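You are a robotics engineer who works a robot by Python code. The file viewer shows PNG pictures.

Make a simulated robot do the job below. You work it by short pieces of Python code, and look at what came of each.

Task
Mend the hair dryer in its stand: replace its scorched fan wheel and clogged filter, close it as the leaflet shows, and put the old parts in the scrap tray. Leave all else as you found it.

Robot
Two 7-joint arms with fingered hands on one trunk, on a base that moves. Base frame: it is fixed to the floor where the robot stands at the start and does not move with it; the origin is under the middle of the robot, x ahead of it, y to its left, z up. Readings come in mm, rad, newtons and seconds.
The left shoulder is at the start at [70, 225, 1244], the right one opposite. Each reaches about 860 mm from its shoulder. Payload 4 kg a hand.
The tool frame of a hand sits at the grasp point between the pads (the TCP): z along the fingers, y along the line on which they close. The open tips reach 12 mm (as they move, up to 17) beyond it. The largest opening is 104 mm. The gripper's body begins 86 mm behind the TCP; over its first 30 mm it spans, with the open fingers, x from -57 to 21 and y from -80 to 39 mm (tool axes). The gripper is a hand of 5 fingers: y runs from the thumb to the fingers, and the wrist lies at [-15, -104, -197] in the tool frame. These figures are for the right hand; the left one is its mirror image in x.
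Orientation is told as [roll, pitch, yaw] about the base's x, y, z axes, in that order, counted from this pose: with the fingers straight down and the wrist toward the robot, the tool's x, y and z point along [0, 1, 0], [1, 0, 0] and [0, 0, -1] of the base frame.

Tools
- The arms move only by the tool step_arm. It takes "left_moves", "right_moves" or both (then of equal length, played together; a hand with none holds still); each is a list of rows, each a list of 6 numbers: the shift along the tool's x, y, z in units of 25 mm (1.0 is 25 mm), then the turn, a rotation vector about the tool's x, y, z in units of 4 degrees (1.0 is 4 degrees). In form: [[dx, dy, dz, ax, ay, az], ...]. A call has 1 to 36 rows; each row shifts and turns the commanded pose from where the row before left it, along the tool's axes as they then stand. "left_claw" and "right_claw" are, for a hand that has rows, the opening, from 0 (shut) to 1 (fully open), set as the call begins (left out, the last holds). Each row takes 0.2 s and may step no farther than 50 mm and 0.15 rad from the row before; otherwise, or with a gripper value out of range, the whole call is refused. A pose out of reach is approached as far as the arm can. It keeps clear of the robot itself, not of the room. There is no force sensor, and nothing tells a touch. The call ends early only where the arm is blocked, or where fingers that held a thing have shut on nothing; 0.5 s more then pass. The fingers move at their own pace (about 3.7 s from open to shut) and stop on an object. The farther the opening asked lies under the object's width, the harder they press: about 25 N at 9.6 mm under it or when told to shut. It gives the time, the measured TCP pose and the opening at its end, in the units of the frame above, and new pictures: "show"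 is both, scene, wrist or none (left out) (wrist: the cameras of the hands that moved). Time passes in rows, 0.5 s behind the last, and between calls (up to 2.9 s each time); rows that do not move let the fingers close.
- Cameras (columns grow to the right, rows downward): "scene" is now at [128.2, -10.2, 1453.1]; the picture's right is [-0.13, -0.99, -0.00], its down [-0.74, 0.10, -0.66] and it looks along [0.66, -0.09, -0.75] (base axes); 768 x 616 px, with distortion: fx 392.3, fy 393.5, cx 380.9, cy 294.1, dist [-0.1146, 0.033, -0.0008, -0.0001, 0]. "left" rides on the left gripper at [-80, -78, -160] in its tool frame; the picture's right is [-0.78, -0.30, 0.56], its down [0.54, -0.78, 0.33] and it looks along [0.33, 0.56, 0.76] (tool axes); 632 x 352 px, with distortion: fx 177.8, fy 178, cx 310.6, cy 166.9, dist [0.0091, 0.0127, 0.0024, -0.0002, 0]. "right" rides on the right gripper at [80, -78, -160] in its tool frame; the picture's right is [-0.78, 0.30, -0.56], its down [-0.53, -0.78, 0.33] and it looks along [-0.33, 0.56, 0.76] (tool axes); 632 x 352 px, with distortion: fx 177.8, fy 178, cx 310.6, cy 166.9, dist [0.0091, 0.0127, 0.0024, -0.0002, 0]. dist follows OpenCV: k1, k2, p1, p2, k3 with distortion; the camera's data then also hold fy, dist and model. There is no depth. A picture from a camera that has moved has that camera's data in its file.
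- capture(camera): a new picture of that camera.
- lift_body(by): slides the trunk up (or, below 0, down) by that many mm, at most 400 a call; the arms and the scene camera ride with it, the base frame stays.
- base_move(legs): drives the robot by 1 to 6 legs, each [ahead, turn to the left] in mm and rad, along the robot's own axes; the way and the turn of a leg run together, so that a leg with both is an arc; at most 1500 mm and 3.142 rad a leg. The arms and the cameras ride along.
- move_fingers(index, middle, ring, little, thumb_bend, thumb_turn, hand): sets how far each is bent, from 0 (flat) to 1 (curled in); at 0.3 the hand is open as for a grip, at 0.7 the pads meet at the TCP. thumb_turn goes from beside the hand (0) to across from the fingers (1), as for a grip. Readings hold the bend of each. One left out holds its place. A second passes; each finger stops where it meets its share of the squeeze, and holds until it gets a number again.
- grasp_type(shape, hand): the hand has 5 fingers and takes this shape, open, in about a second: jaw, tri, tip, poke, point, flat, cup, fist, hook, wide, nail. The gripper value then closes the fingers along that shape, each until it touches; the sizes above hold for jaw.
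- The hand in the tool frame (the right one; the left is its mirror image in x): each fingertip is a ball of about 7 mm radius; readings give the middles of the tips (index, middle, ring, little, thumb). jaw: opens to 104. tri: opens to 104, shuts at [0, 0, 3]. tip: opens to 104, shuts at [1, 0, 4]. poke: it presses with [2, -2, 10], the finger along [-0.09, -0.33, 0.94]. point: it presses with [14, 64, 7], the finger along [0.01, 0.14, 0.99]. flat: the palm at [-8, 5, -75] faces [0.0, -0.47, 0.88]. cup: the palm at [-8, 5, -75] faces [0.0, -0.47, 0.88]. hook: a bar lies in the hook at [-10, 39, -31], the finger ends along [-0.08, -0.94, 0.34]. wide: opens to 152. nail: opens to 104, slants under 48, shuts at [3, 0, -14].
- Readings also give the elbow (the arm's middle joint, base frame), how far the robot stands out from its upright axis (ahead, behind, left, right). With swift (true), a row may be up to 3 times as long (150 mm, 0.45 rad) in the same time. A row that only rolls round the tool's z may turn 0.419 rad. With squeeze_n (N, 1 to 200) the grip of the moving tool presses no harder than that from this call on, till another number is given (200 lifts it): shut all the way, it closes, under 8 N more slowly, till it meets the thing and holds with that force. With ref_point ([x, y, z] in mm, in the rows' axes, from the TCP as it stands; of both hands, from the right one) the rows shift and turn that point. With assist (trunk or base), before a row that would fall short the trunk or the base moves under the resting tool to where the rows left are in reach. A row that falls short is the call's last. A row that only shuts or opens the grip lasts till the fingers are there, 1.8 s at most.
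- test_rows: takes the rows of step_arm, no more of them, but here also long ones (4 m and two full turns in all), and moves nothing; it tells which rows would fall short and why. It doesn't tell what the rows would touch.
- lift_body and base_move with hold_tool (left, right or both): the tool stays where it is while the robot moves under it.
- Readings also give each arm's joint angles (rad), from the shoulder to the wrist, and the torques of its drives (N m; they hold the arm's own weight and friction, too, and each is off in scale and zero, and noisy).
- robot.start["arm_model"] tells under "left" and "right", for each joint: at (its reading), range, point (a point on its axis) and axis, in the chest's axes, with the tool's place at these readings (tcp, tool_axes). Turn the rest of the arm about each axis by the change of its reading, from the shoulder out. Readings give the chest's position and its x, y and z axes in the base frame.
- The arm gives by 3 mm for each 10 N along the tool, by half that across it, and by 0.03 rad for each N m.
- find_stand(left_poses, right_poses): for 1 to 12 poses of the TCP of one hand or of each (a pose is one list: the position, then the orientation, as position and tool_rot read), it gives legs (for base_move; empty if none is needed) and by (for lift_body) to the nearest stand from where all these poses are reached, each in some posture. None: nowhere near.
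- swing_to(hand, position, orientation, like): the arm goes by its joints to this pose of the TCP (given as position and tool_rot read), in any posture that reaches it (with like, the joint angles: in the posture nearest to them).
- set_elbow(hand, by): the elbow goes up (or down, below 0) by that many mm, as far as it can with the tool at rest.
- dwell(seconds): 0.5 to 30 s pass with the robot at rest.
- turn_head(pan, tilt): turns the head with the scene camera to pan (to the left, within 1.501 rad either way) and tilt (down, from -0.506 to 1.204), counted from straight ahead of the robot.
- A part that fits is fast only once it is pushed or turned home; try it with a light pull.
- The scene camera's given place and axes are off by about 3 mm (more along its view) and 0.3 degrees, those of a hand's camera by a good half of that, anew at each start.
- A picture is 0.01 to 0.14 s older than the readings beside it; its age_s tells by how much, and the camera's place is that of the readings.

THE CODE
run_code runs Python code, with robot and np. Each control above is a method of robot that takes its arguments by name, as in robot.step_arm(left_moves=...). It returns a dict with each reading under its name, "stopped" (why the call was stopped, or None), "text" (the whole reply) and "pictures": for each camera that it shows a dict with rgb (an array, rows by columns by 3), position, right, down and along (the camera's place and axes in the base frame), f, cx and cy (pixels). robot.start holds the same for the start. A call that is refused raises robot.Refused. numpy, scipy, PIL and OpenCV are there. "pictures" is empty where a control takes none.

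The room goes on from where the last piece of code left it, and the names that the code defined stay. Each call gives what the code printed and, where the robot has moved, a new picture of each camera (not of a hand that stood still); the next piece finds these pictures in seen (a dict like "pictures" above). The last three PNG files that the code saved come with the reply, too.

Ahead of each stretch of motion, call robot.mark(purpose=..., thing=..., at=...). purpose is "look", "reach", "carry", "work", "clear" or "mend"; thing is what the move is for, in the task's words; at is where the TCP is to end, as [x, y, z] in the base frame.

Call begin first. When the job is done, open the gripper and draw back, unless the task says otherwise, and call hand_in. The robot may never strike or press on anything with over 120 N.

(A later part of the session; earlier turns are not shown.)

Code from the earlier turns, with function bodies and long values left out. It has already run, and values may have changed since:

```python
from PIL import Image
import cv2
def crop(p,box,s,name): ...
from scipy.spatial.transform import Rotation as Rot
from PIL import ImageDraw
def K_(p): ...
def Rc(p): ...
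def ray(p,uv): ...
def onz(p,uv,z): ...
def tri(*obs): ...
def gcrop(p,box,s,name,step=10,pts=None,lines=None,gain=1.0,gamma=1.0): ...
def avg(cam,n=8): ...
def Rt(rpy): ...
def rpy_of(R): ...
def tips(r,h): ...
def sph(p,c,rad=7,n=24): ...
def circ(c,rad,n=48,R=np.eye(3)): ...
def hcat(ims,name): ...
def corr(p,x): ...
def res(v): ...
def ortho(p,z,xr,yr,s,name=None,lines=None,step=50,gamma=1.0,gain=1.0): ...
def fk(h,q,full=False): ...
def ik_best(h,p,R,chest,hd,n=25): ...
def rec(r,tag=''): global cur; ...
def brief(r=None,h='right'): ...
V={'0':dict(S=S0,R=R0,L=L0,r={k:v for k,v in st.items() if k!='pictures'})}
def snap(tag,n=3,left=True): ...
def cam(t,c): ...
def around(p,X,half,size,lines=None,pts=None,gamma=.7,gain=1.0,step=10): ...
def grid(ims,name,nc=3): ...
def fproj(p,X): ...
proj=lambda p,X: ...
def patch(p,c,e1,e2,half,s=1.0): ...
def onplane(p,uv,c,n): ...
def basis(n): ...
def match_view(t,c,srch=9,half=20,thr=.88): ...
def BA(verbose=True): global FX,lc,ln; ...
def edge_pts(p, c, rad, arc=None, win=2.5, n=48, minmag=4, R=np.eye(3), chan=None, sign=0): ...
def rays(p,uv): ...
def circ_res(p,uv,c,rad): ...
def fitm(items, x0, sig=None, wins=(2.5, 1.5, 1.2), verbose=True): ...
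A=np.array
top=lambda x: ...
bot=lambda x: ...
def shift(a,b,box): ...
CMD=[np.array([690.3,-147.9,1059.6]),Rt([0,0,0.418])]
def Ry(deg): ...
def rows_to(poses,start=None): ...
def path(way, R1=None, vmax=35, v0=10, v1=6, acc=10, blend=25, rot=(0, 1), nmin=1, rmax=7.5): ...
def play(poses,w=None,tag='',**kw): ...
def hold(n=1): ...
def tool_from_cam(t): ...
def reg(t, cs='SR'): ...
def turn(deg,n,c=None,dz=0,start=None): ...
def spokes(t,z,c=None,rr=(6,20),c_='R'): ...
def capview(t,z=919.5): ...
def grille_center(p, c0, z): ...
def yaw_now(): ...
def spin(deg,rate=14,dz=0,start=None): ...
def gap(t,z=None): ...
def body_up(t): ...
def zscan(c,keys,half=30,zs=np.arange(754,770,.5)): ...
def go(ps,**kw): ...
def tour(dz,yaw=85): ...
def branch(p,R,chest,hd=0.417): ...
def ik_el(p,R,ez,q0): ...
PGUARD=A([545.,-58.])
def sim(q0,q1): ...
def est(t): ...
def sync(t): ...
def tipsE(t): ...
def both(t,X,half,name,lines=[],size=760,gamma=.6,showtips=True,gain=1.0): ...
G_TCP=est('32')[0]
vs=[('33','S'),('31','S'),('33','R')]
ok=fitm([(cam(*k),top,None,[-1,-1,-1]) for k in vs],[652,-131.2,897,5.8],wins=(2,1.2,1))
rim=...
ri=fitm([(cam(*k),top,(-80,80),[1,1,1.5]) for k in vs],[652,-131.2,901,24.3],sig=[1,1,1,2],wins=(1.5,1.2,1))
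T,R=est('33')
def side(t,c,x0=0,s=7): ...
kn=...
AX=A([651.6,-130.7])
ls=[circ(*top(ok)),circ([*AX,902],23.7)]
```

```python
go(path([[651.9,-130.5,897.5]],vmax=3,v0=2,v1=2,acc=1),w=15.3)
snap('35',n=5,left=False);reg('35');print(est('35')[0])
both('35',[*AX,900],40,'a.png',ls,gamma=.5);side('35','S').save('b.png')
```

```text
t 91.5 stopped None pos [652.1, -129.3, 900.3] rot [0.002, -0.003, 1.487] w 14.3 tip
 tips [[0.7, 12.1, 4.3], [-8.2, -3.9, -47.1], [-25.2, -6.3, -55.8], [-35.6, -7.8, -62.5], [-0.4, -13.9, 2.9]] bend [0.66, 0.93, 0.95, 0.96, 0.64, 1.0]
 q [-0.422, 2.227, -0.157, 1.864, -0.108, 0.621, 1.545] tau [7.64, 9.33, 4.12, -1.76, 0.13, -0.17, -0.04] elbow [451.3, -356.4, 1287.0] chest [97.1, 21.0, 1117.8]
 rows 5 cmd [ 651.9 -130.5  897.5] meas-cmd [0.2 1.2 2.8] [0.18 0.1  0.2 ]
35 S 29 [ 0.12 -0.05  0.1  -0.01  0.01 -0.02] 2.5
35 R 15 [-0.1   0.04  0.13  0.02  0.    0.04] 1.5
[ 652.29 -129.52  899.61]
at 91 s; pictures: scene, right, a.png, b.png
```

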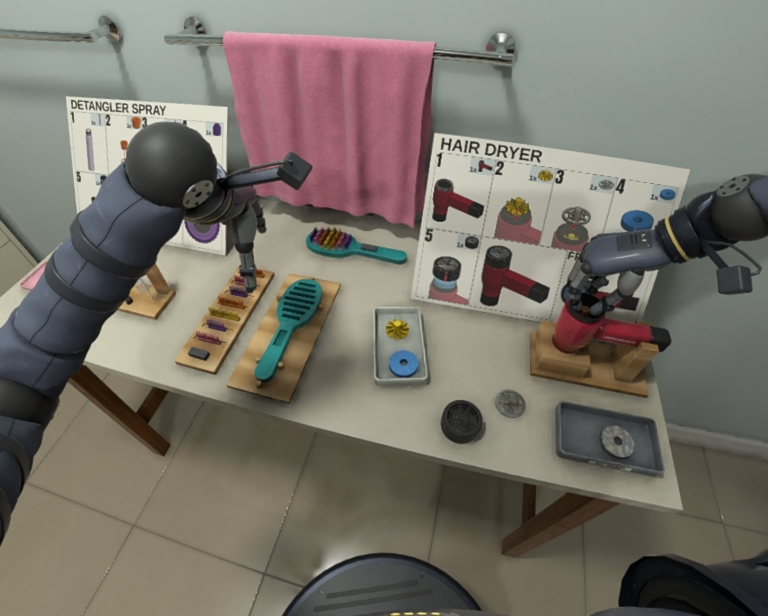

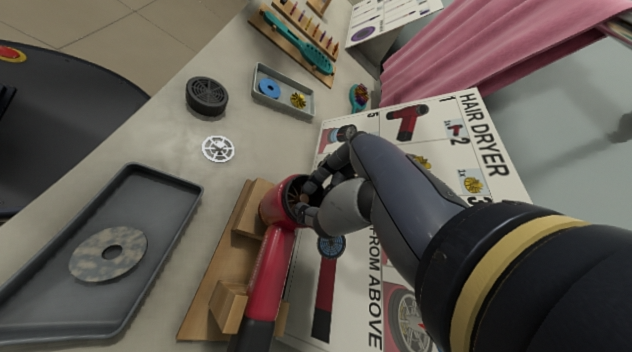

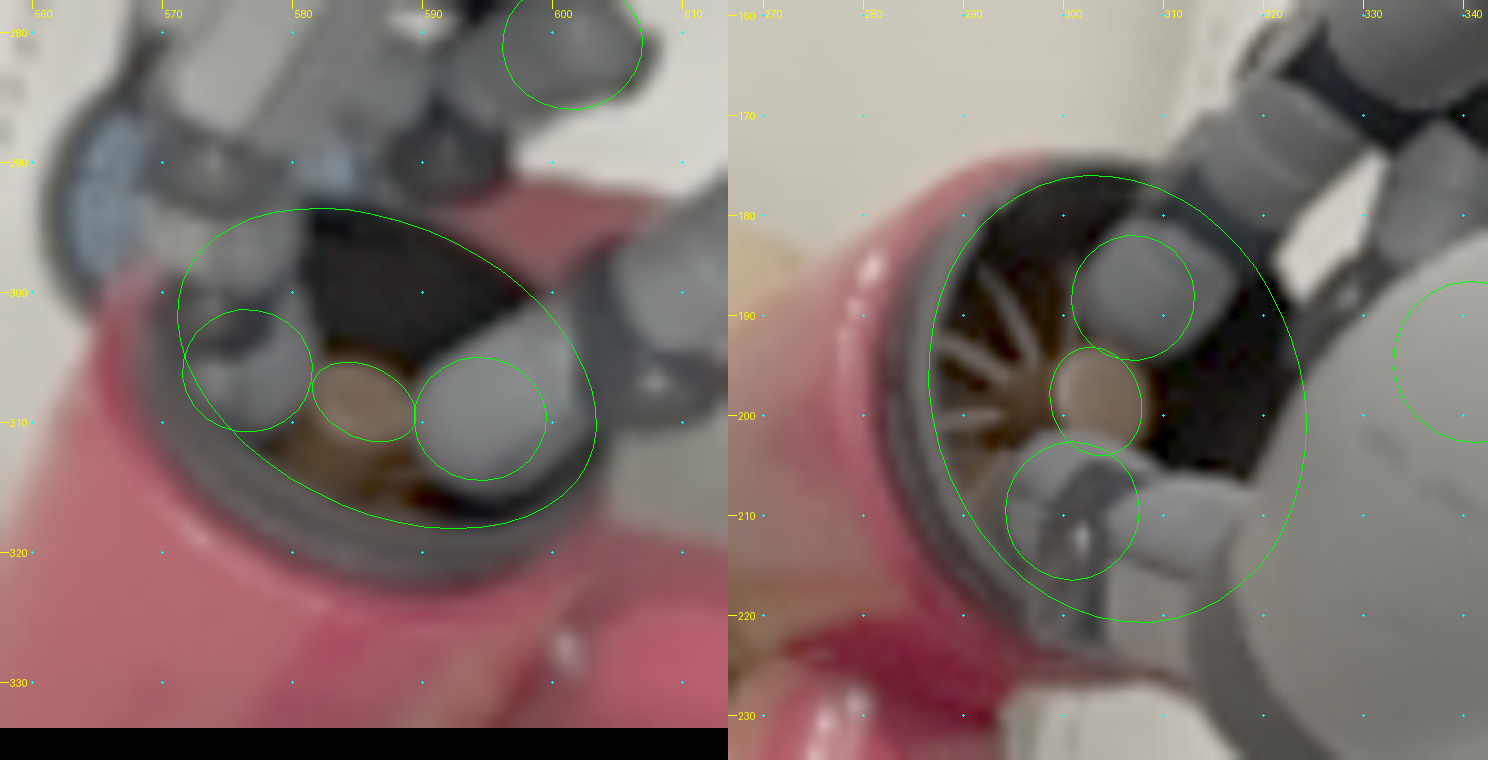

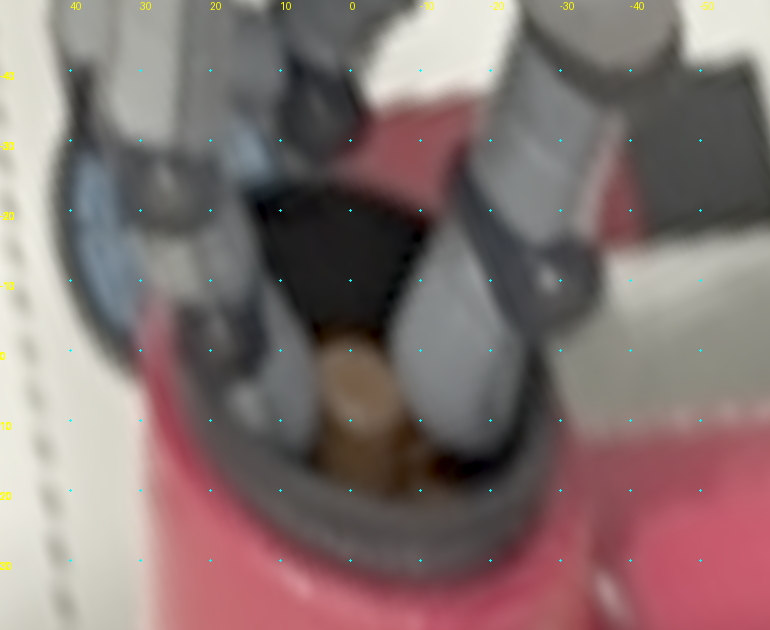

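```python
play(path([[651.7,-130.3,895]],vmax=1.2,v0=1,v1=1,acc=1),w=12.1)
snap('36',n=5,left=False);reg('36');print(est('36')[0])
both('36',[*AX,900],40,'a.png',ls,gamma=.5);side('36','S').save('b.png')
```

```text
t 92.6 stopped None pos [651.4, -129.5, 898.6] rot [0.0, -0.005, 1.483] w 11.8 tip
 tips [[1.1, 10.0, 2.0], [-8.0, -2.5, -53.3], [-24.9, -7.2, -62.4], [-35.8, -6.3, -67.4], [0.3, -12.4, 2.2]] bend [0.67, 0.98, 0.99, 1.0, 0.65, 1.0]
 q [-0.424, 2.224, -0.157, 1.868, -0.108, 0.618, 1.543] tau [6.39, 9.95, 4.4, -1.58, 0.16, 0.07, 0.01] elbow [450.7, -357.8, 1290.6] chest [97.3, 21.0, 1117.8]
 rows 3 cmd [ 651.7 -130.3  895. ] meas-cmd [-0.3  0.8  3.6] [ 0.29 -0.03 -0.03]
36 S 28 [ 0.18 -0.04  0.17 -0.01  0.   -0.02] 2.2
36 R 14 [-0.74  0.03  0.85  0.   -0.12 -0.  ] 3.5
[ 651.71 -129.49  898.19]
at 93 s; pictures: scene, a.png, b.png
```

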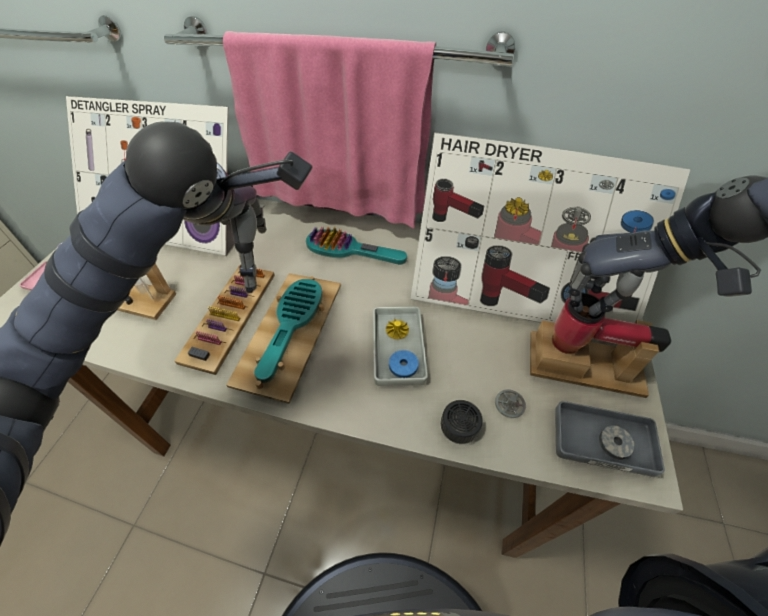

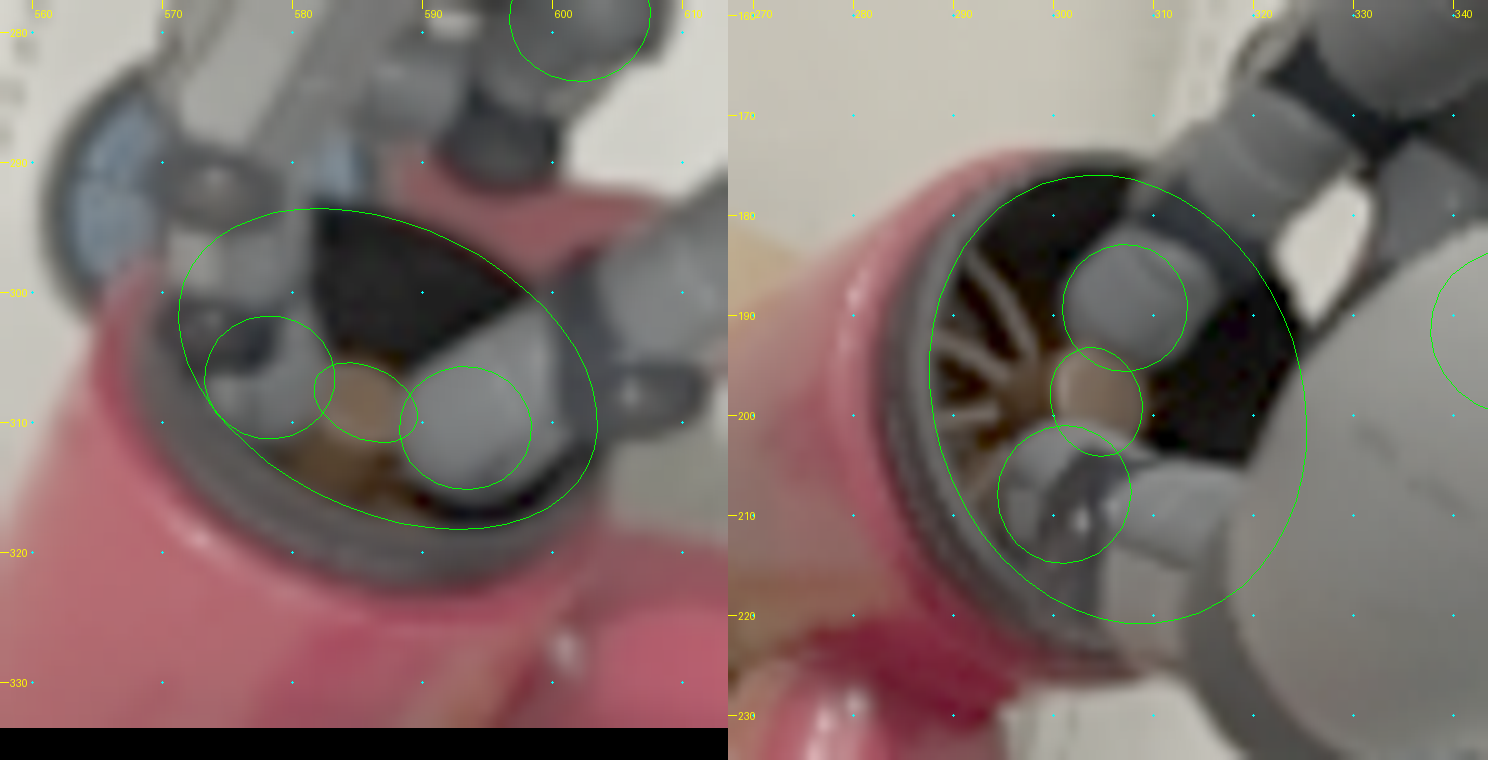

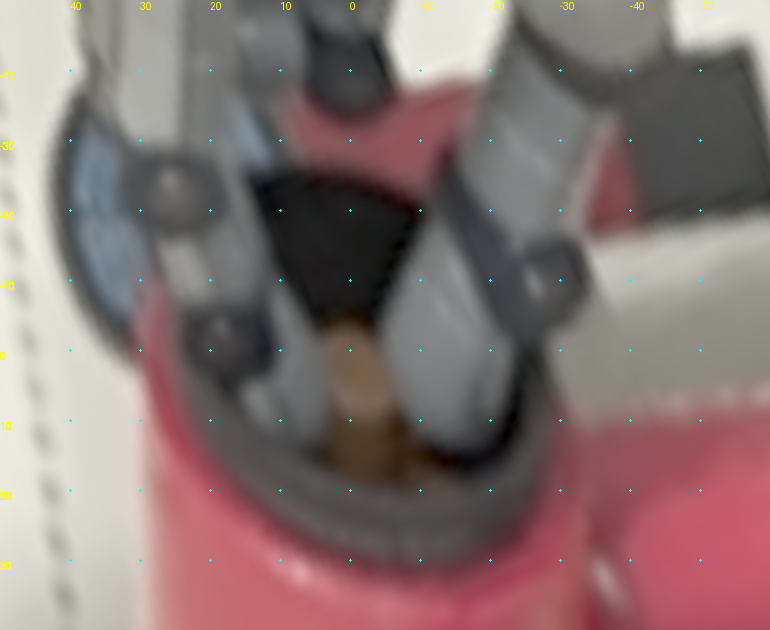

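```python
robot.mark(purpose='work',thing='scorched fan wheel',at=[652,-130,906])
play(hold(2),w=0,squeeze_n=14)
snap('37',n=5,left=False);reg('37');print(est('37')[0])
both('37',[*AX,900],40,'a.png',ls,gamma=.5)
if cur['right_width']>4:
    play(path([[651.7,-130.3,905]],vmax=2,v0=2,v1=2,acc=1))
snap('38',n=5,left=False);reg('38');print(est('38')[0])
both('38',[*AX,900],40,'b.png',ls,gamma=.5);hcat([side('37','S'),side('38','S')],'c.png')
```

```text
t 93.5 stopped None pos [651.8, -129.8, 898.0] rot [0.0, -0.003, 1.483] w 9.9 tip
 tips [[4.8, 9.1, 4.8], [-8.2, -2.8, -58.1], [-24.3, -3.2, -65.0], [-37.3, -5.8, -69.6], [0.5, -12.0, 2.4]] bend [0.69, 1.0, 1.0, 1.0, 0.66, 1.0]
 q [-0.428, 2.225, -0.155, 1.866, -0.108, 0.616, 1.543] tau [6.45, 10.08, 3.91, -1.29, 0.1, 0.08, 0.01] elbow [452.4, -355.4, 1290.9] chest [97.4, 21.1, 1117.8]
 rows 2 cmd [ 651.7 -130.3  895. ] meas-cmd [0.1 0.5 3. ] [ 0.17 -0.02 -0.03]
37 S 28 [ 0.15 -0.03  0.09 -0.01  0.   -0.02] 2.2
37 R 14 [-0.4   0.13  0.26  0.02 -0.03  0.07] 1.6
[ 652.6  -129.55  897.63]
t 95.0 stopped None pos [650.8, -129.2, 904.5] rot [0.002, -0.003, 1.484] w 9.5 tip
 tips [[2.1, 5.2, 1.6], [-8.2, -2.8, -58.1], [-24.5, -5.3, -64.6], [-37.3, -5.8, -69.6], [0.7, -5.9, 2.2]] bend [0.71, 1.0, 1.0, 1.0, 0.67, 1.0]
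 q [-0.403, 2.238, -0.168, 1.868, -0.105, 0.634, 1.552] tau [8.86, 10.81, 4.62, -2.38, 0.25, -0.09, 0.02] elbow [447.3, -355.8, 1295.7] chest [97.7, 21.0, 1117.8]
 rows 5 cmd [ 651.7 -130.3  905. ] meas-cmd [-0.9  1.1 -0.5] [0.18 0.1  0.03]
38 S 28 [ 0.16 -0.03  0.14 -0.01  0.   -0.02] 2.3
38 R 14 [ 0.06 -0.15  1.05  0.   -0.01  0.06] 2.4
[ 652.02 -130.19  904.81]
at 95 s; pictures: scene, right, a.png, b.png, c.png
```

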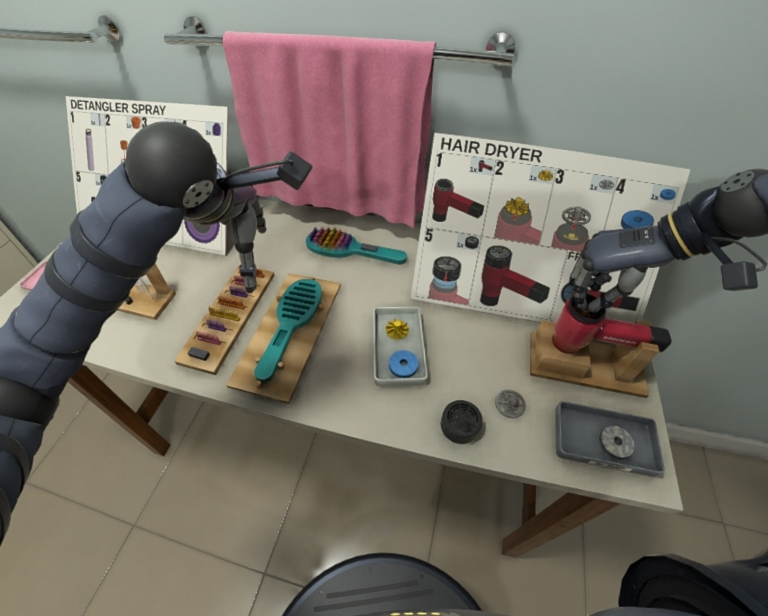

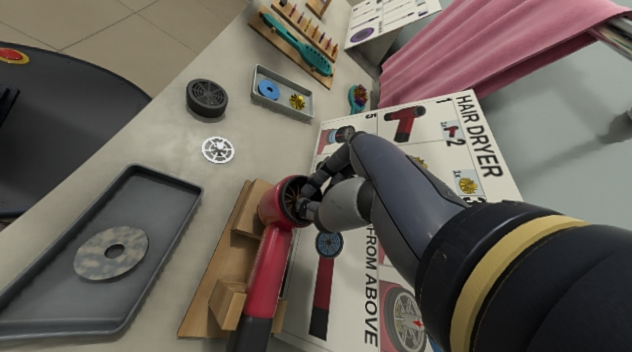

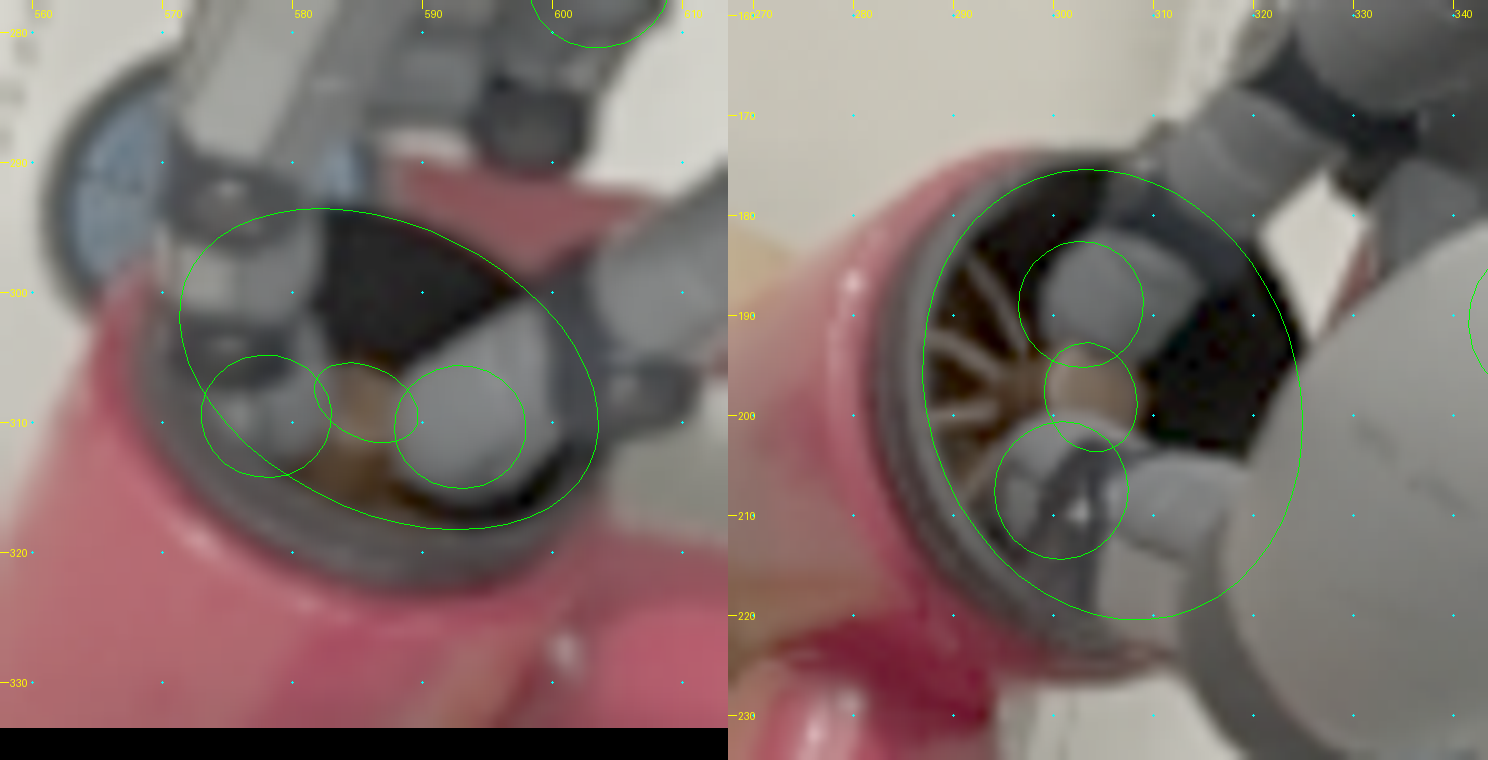

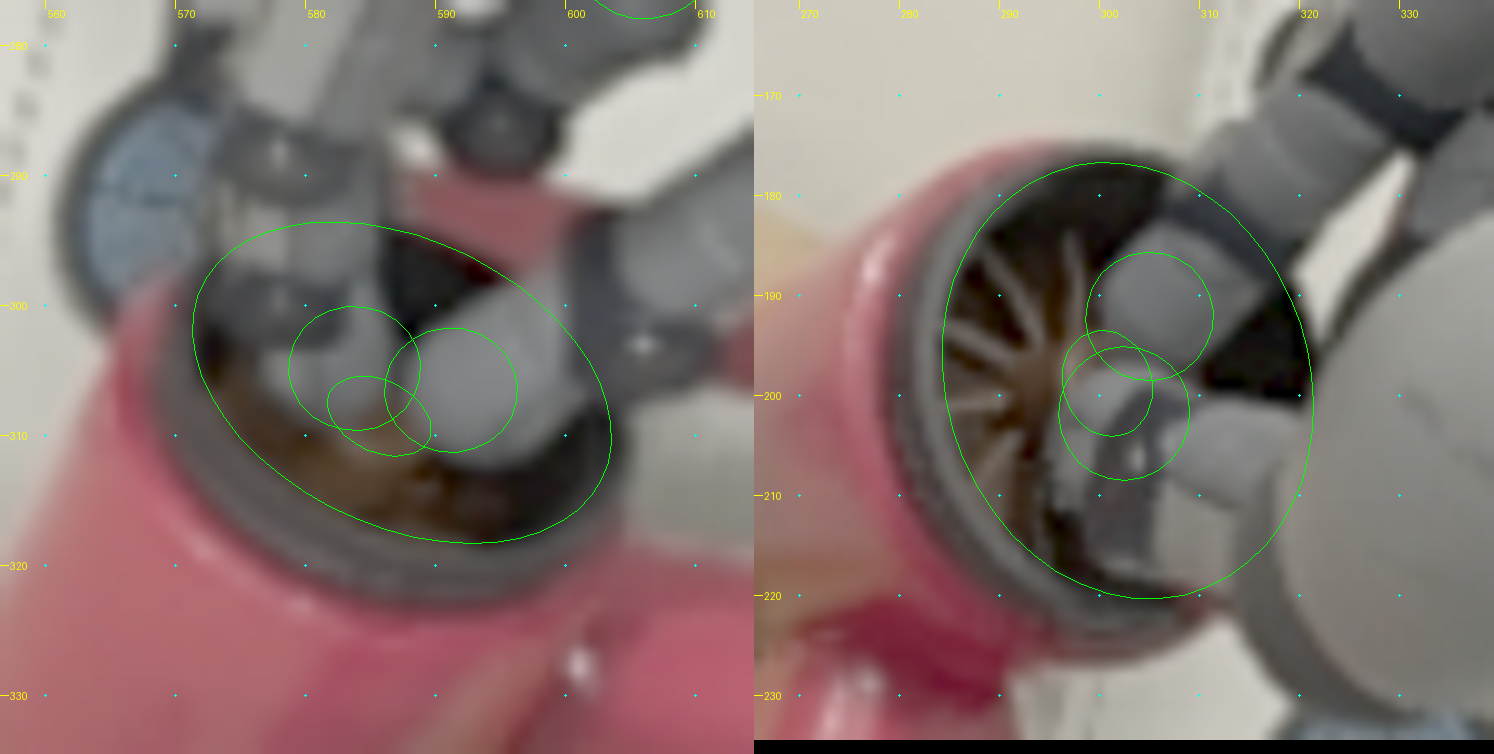

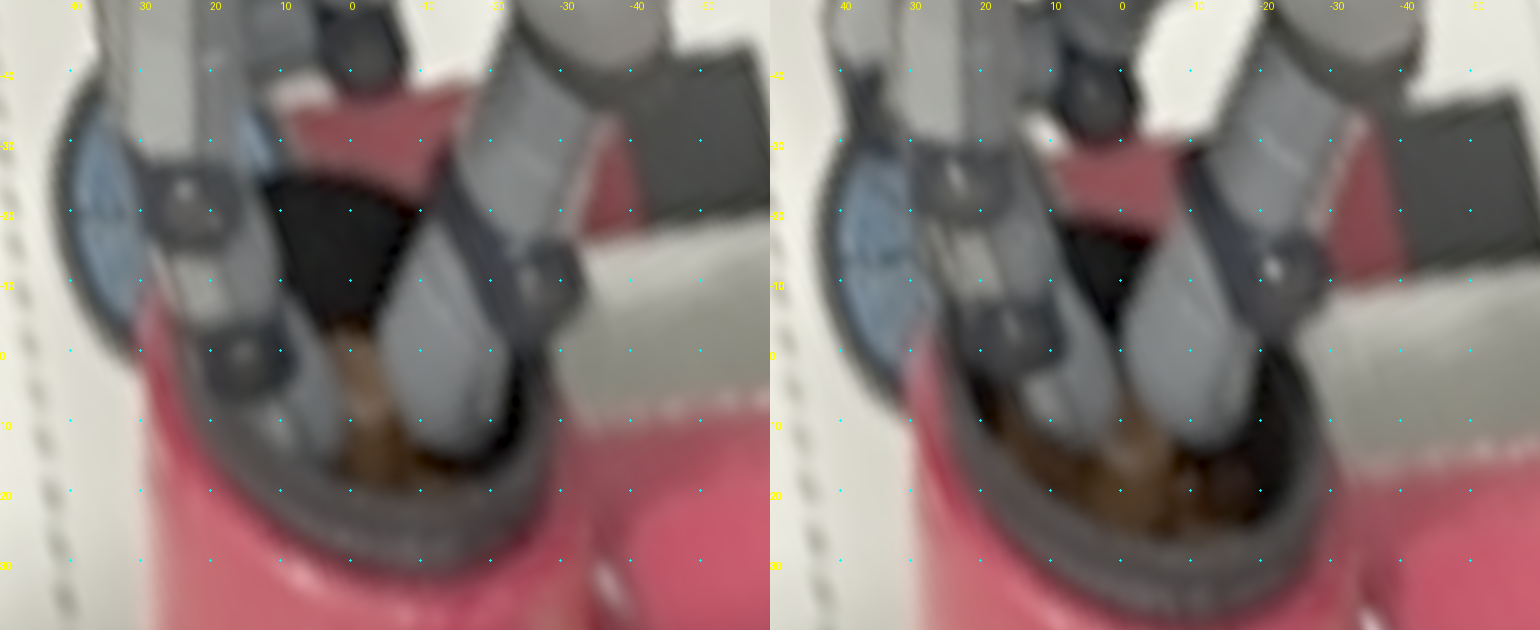

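```python
def Rtilt(yaw,t): return Ry(yaw)@Rot.from_euler('x',-t,degrees=True).as_matrix()
robot.mark(purpose='mend',thing='scorched fan wheel',at=[652,-131,896])
sync('38')
go(path([[652.2,-130.9,907]],Rtilt(85,6),nmin=4),w=12.3)
snap('39',n=6,left=False);reg('39');sync('39')
ok2=fitm([(cam('39','S'),top,(-60,60),[-1,-1,-1]),(cam('39','S'),top,(130,230),[-1,-1,-1]),(cam('39','R'),top,(-150,-20),[-1,-1,-1]),(cam('39','R'),top,(110,180),[-1,-1,-1])],ok,sig=[2,2,.5,.1],wins=(1.5,1.2,1))
print(tipsE('39')[[0,4]])
def radial(t,c,z,arc,rs=np.arange(18,28,.5)):
    p=cam(t,c);az=np.arctan2(p['position'][1]-AX[1],p['position'][0]-AX[0])+np.radians(np.arange(*arc,3.));o=[]
    for r_ in rs:
        uv=fproj(p,np.c_[AX[0]+r_*np.cos(az),AX[1]+r_*np.sin(az),0*az+z]).astype(np.float32);o.append(cv2.remap(p['f32'][...,1].astype(np.float32),uv[None,:,0],uv[None,:,1],cv2.INTER_CUBIC).mean())
    return dict(zip(rs.tolist(),np.round(o,0).tolist()))
print(radial('33','R',898.5,(140,185)));print(radial('31','S',898.5,(150,210)))
ls=[circ(*top(ok2)),circ([*AX,902],23.7)]
both('39',[*AX,900],40,'a.png',ls,gamma=.5);side('39','S').save('b.png')
```

```text
sync [ 0.32  0.11 -0.19]
t 96.5 stopped None pos [651.5, -130.9, 907.2] rot [-0.001, -0.107, 1.485] w 14.3 tip
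 tips [[1.6, 12.5, 4.4], [-8.7, -4.0, -47.5], [-25.8, -6.4, -56.0], [-36.2, -9.0, -61.6], [-0.2, -15.8, 3.1]] bend [0.65, 0.93, 0.95, 0.96, 0.65, 1.0]
 q [-0.347, 2.129, -0.19, 1.855, -0.098, 0.668, 1.494] tau [8.4, 11.13, 5.35, -2.34, 0.58, 0.07, -0.01] elbow [438.7, -383.1, 1270.8] chest [97.7, 21.2, 1117.8]
 rows 4 cmd [ 652.2 -130.9  907. ] meas-cmd [-0.7  0.   0.2] [ 0.13 -0.07  0.08]
39 S 28 [ 0.09 -0.    0.09 -0.01  0.01 -0.  ] 1.3
39 R 14 [-0.57  0.53  0.74 -0.07 -0.08  0.06] 3.2
sync [-0.16 -0.13  0.6 ]
[ 651.5  -130.4   895.06    5.93] [(17, 0.35), (13, 0.2), (18, 0.11), (8, 0.18)]
[[ 651.56 -118.04  904.56]
 [ 650.91 -146.37  902.84]]
{18.0: 10.0, 18.5: 9.0, 19.0: 9.0, 19.5: 9.0, 20.0: 8.0, 20.5: 8.0, 21.0: 9.0, 21.5: 10.0, 22.0: 12.0, 22.5: 15.0, 23.0: 17.0, 23.5: 18.0, 24.0: 18.0, 24.5: 16.0, 25.0: 13.0, 25.5: 11.0, 26.0: 11.0, 26.5: 13.0, 27.0: 21.0, 27.5: 30.0}
{18.0: 9.0, 18.5: 9.0, 19.0: 10.0, 19.5: 10.0, 20.0: 10.0, 20.5: 11.0, 21.0: 12.0, 21.5: 13.0, 22.0: 15.0, 22.5: 16.0, 23.0: 17.0, 23.5: 17.0, 24.0: 16.0, 24.5: 15.0, 25.0: 13.0, 25.5: 12.0, 26.0: 11.0, 26.5: 11.0, 27.0: 12.0, 27.5: 14.0}
at 96 s; pictures: scene, right, a.png, b.png
```

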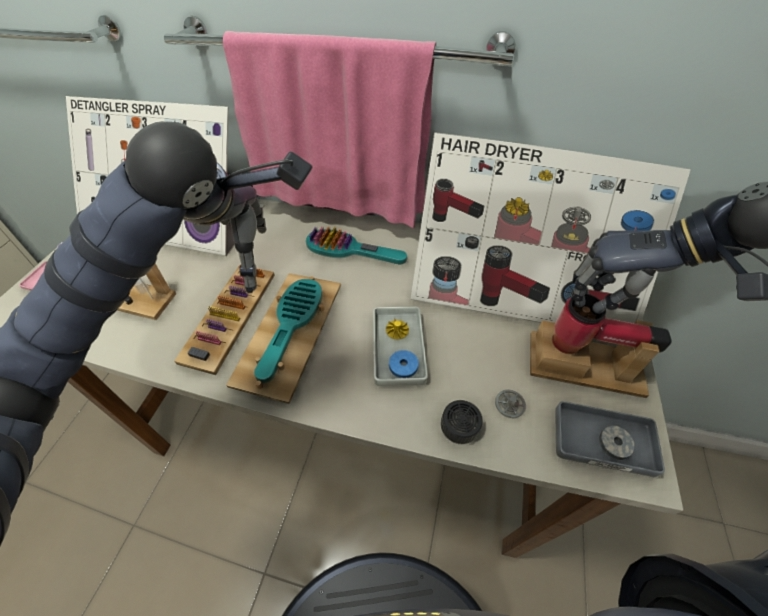

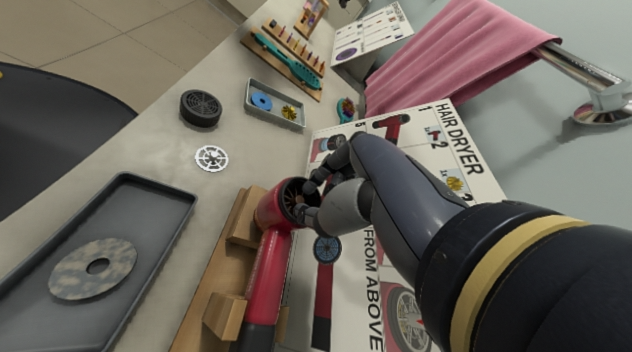

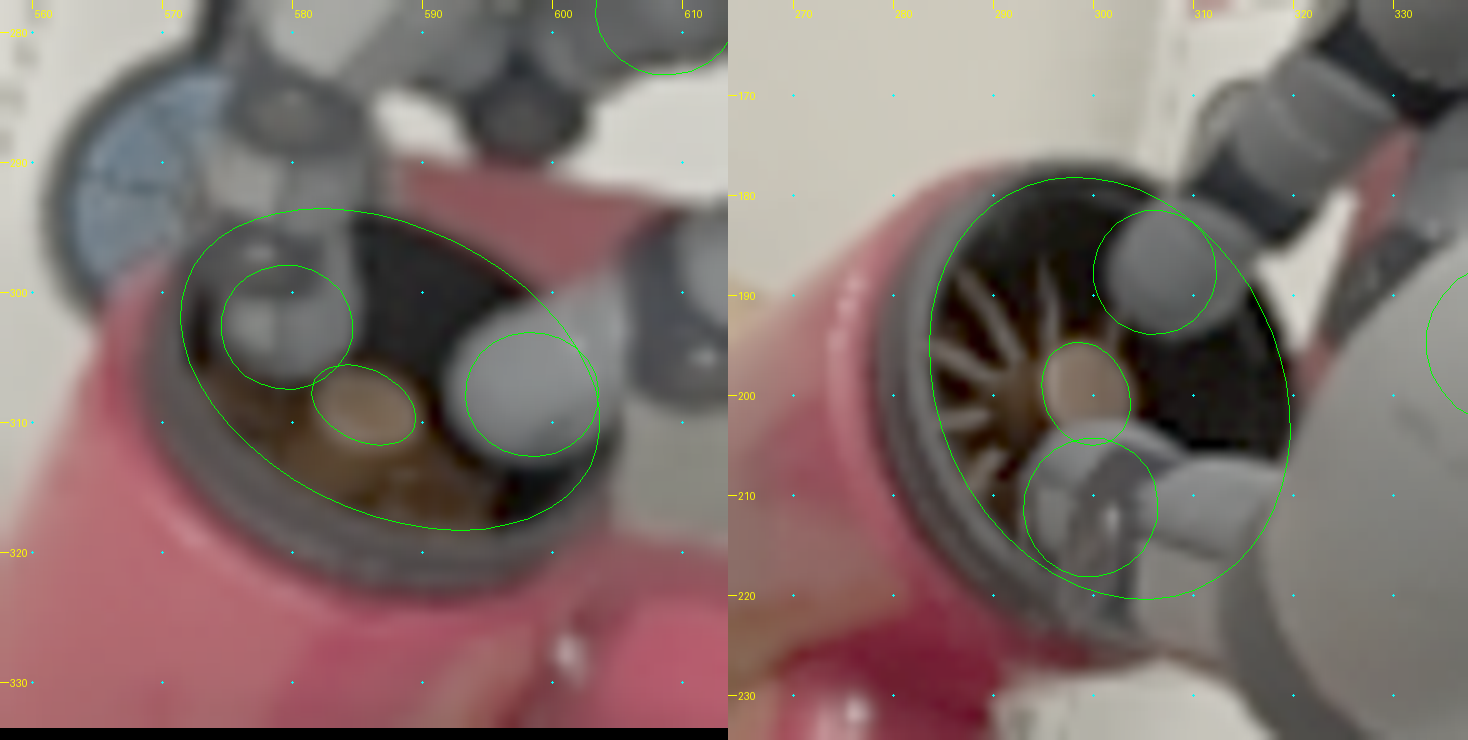

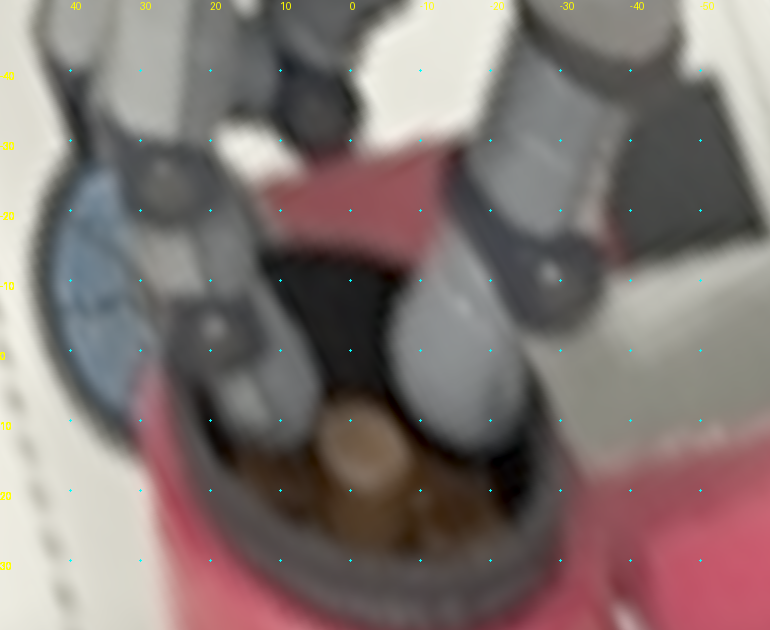

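```python
play(path([[652.3,-131.1,894.5]],vmax=3,v0=3,v1=1,acc=.6))
snap('40',n=5,left=False);reg('40');print(est('40')[0],tipsE('40')[[0,4]])
both('40',[*AX,900],40,'a.png',ls,gamma=.5);hcat([side('39','S'),side('40','S')],'b.png')
```

```text
t 97.9 stopped None pos [652.8, -129.1, 899.2] rot [-0.001, -0.104, 1.484] w 11.8 tip
 tips [[1.6, 12.5, 4.4], [-8.7, -4.0, -47.5], [-25.8, -6.4, -56.0], [-36.2, -9.0, -61.6], [-0.1, -11.9, 2.7]] bend [0.65, 0.93, 0.95, 0.96, 0.66, 1.0]
 q [-0.386, 2.119, -0.169, 1.848, -0.101, 0.651, 1.484] tau [4.88, 10.49, 3.15, -1.29, -0.18, -0.26, -0.1] elbow [442.4, -383.0, 1266.0] chest [96.6, 20.6, 1118.4]
 rows 6 cmd [ 652.3 -131.1  894.5] meas-cmd [0.5 2.  4.7] [-0.05 -0.05  0.02]
40 S 29 [ 0.08 -0.01  0.09 -0.01  0.01 -0.01] 1.2
40 R 14 [ 0.34 -0.19  0.18  0.01 -0.02 -0.01] 6.9
[ 653.23 -129.82  898.46] [[ 652.77 -116.84  895.4 ]
 [ 652.33 -141.34  894.53]]
at 98 s; pictures: scene, right, a.png, b.png
```

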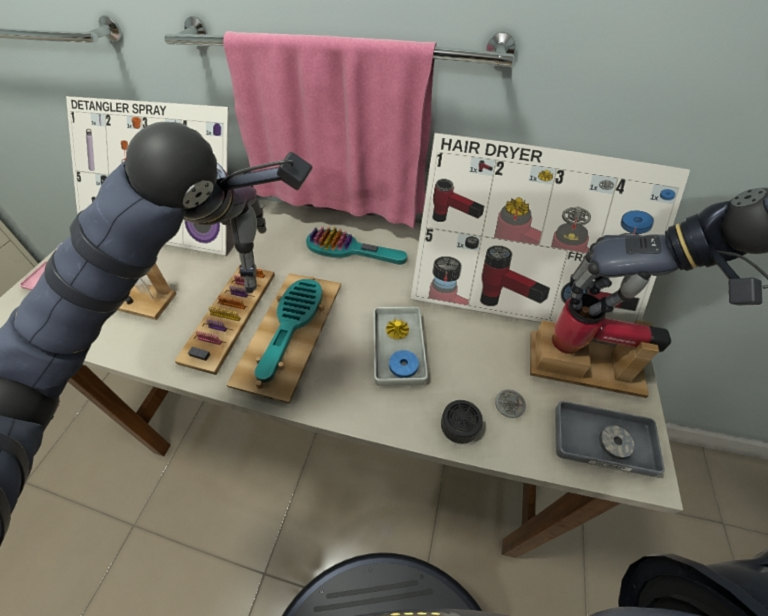

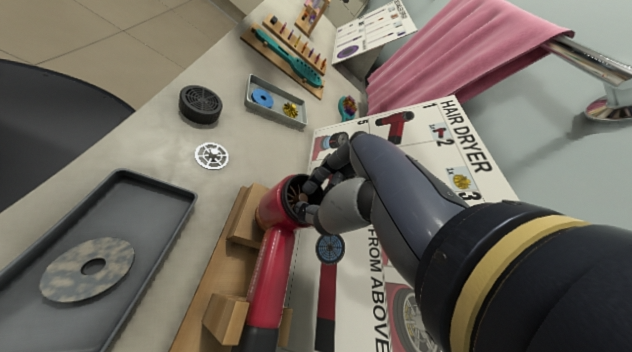

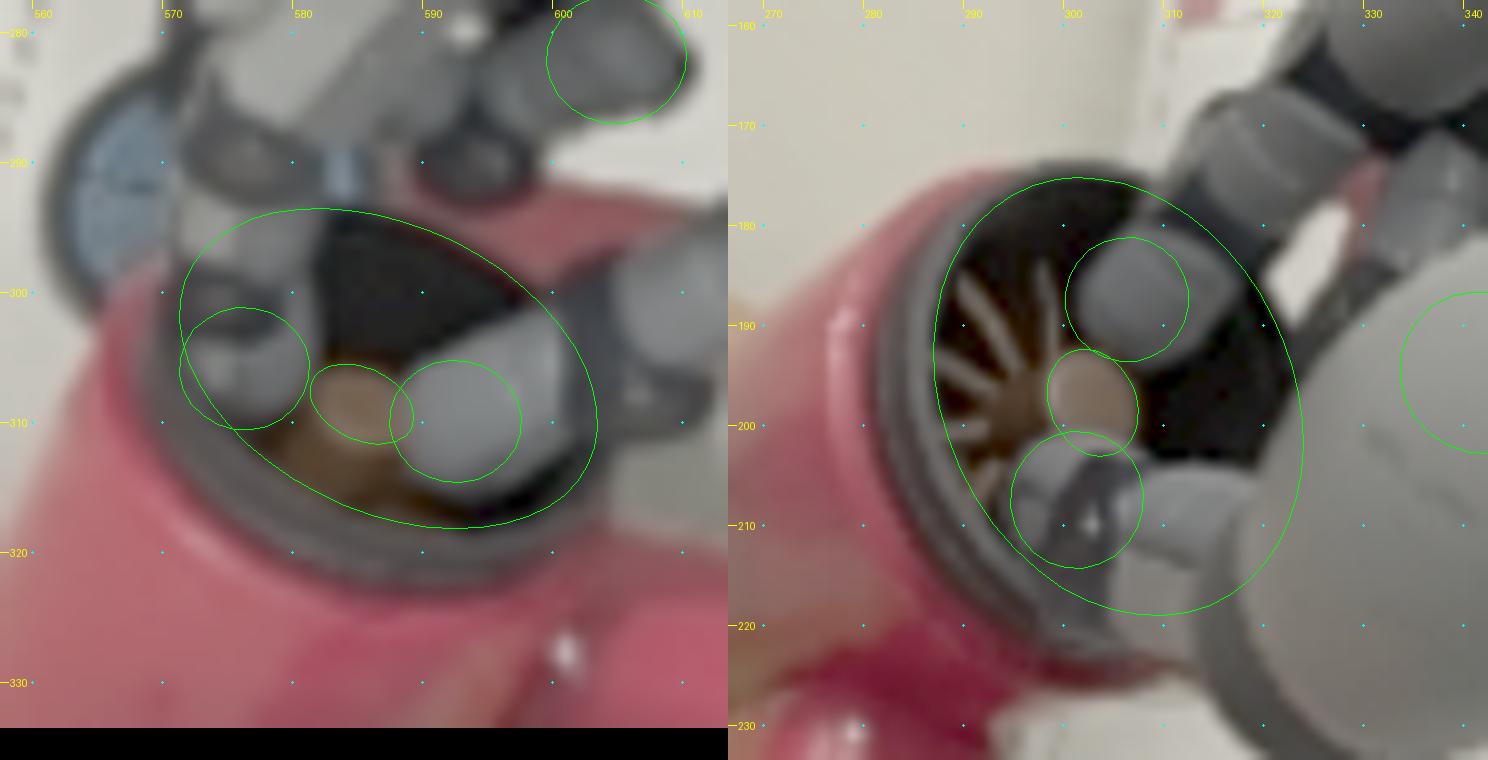

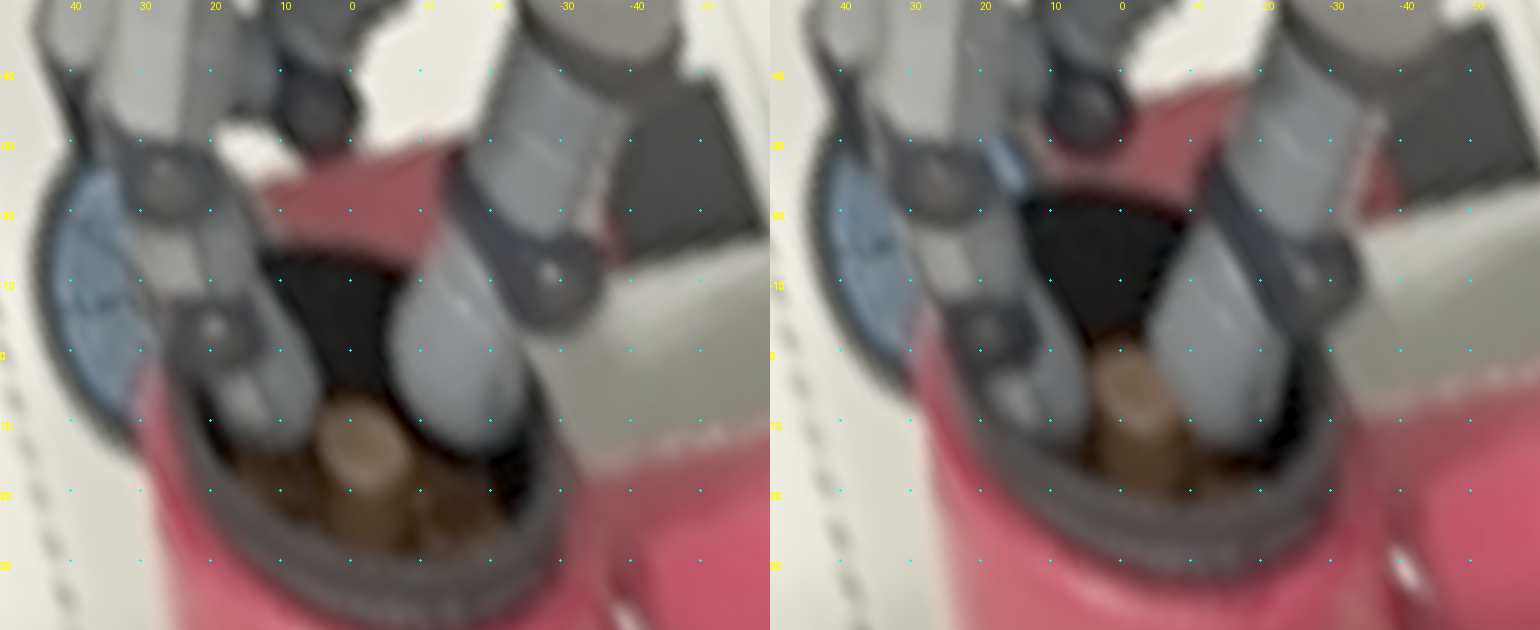

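```python
play(path([[651.6,-131.9,893.5]],Rtilt(85,0.5),nmin=6),w=0,squeeze_n=2)
snap('41',n=5,left=False);reg('41');print(est('41')[0],tipsE('41')[[0,4]])
both('41',[*AX,900],40,'a.png',ls,gamma=.5);hcat([side('40','S'),side('41','S')],'b.png')
```

```text
t 99.3 stopped None pos [651.7, -130.3, 896.8] rot [-0.006, -0.015, 1.484] w 10.9 tip
 tips [[1.9, 12.0, 4.6], [-9.2, -2.5, -50.1], [-25.2, -6.8, -57.9], [-36.8, -8.5, -64.6], [-0.2, -10.3, 2.1]] bend [0.66, 0.95, 0.97, 0.98, 0.66, 1.0]
 q [-0.419, 2.21, -0.162, 1.866, -0.108, 0.616, 1.529] tau [4.63, 9.62, 2.94, -0.73, -0.31, -0.1, -0.02] elbow [450.1, -357.7, 1288.0] chest [96.9, 20.4, 1118.3]
 rows 6 cmd [ 651.6 -131.9  893.5] meas-cmd [0.1 1.6 3.3] [ 0.33 -0.37  0.02]
41 S 28 [ 0.16 -0.05  0.17 -0.01  0.   -0.02] 1.8
41 R 14 [-0.1   0.24  1.19 -0.04 -0.05  0.04] 3.0
[ 652.37 -130.67  897.01] [[ 651.56 -118.48  892.59]
 [ 651.68 -140.91  894.74]]
at 99 s; pictures: scene, right, a.png, b.png
```

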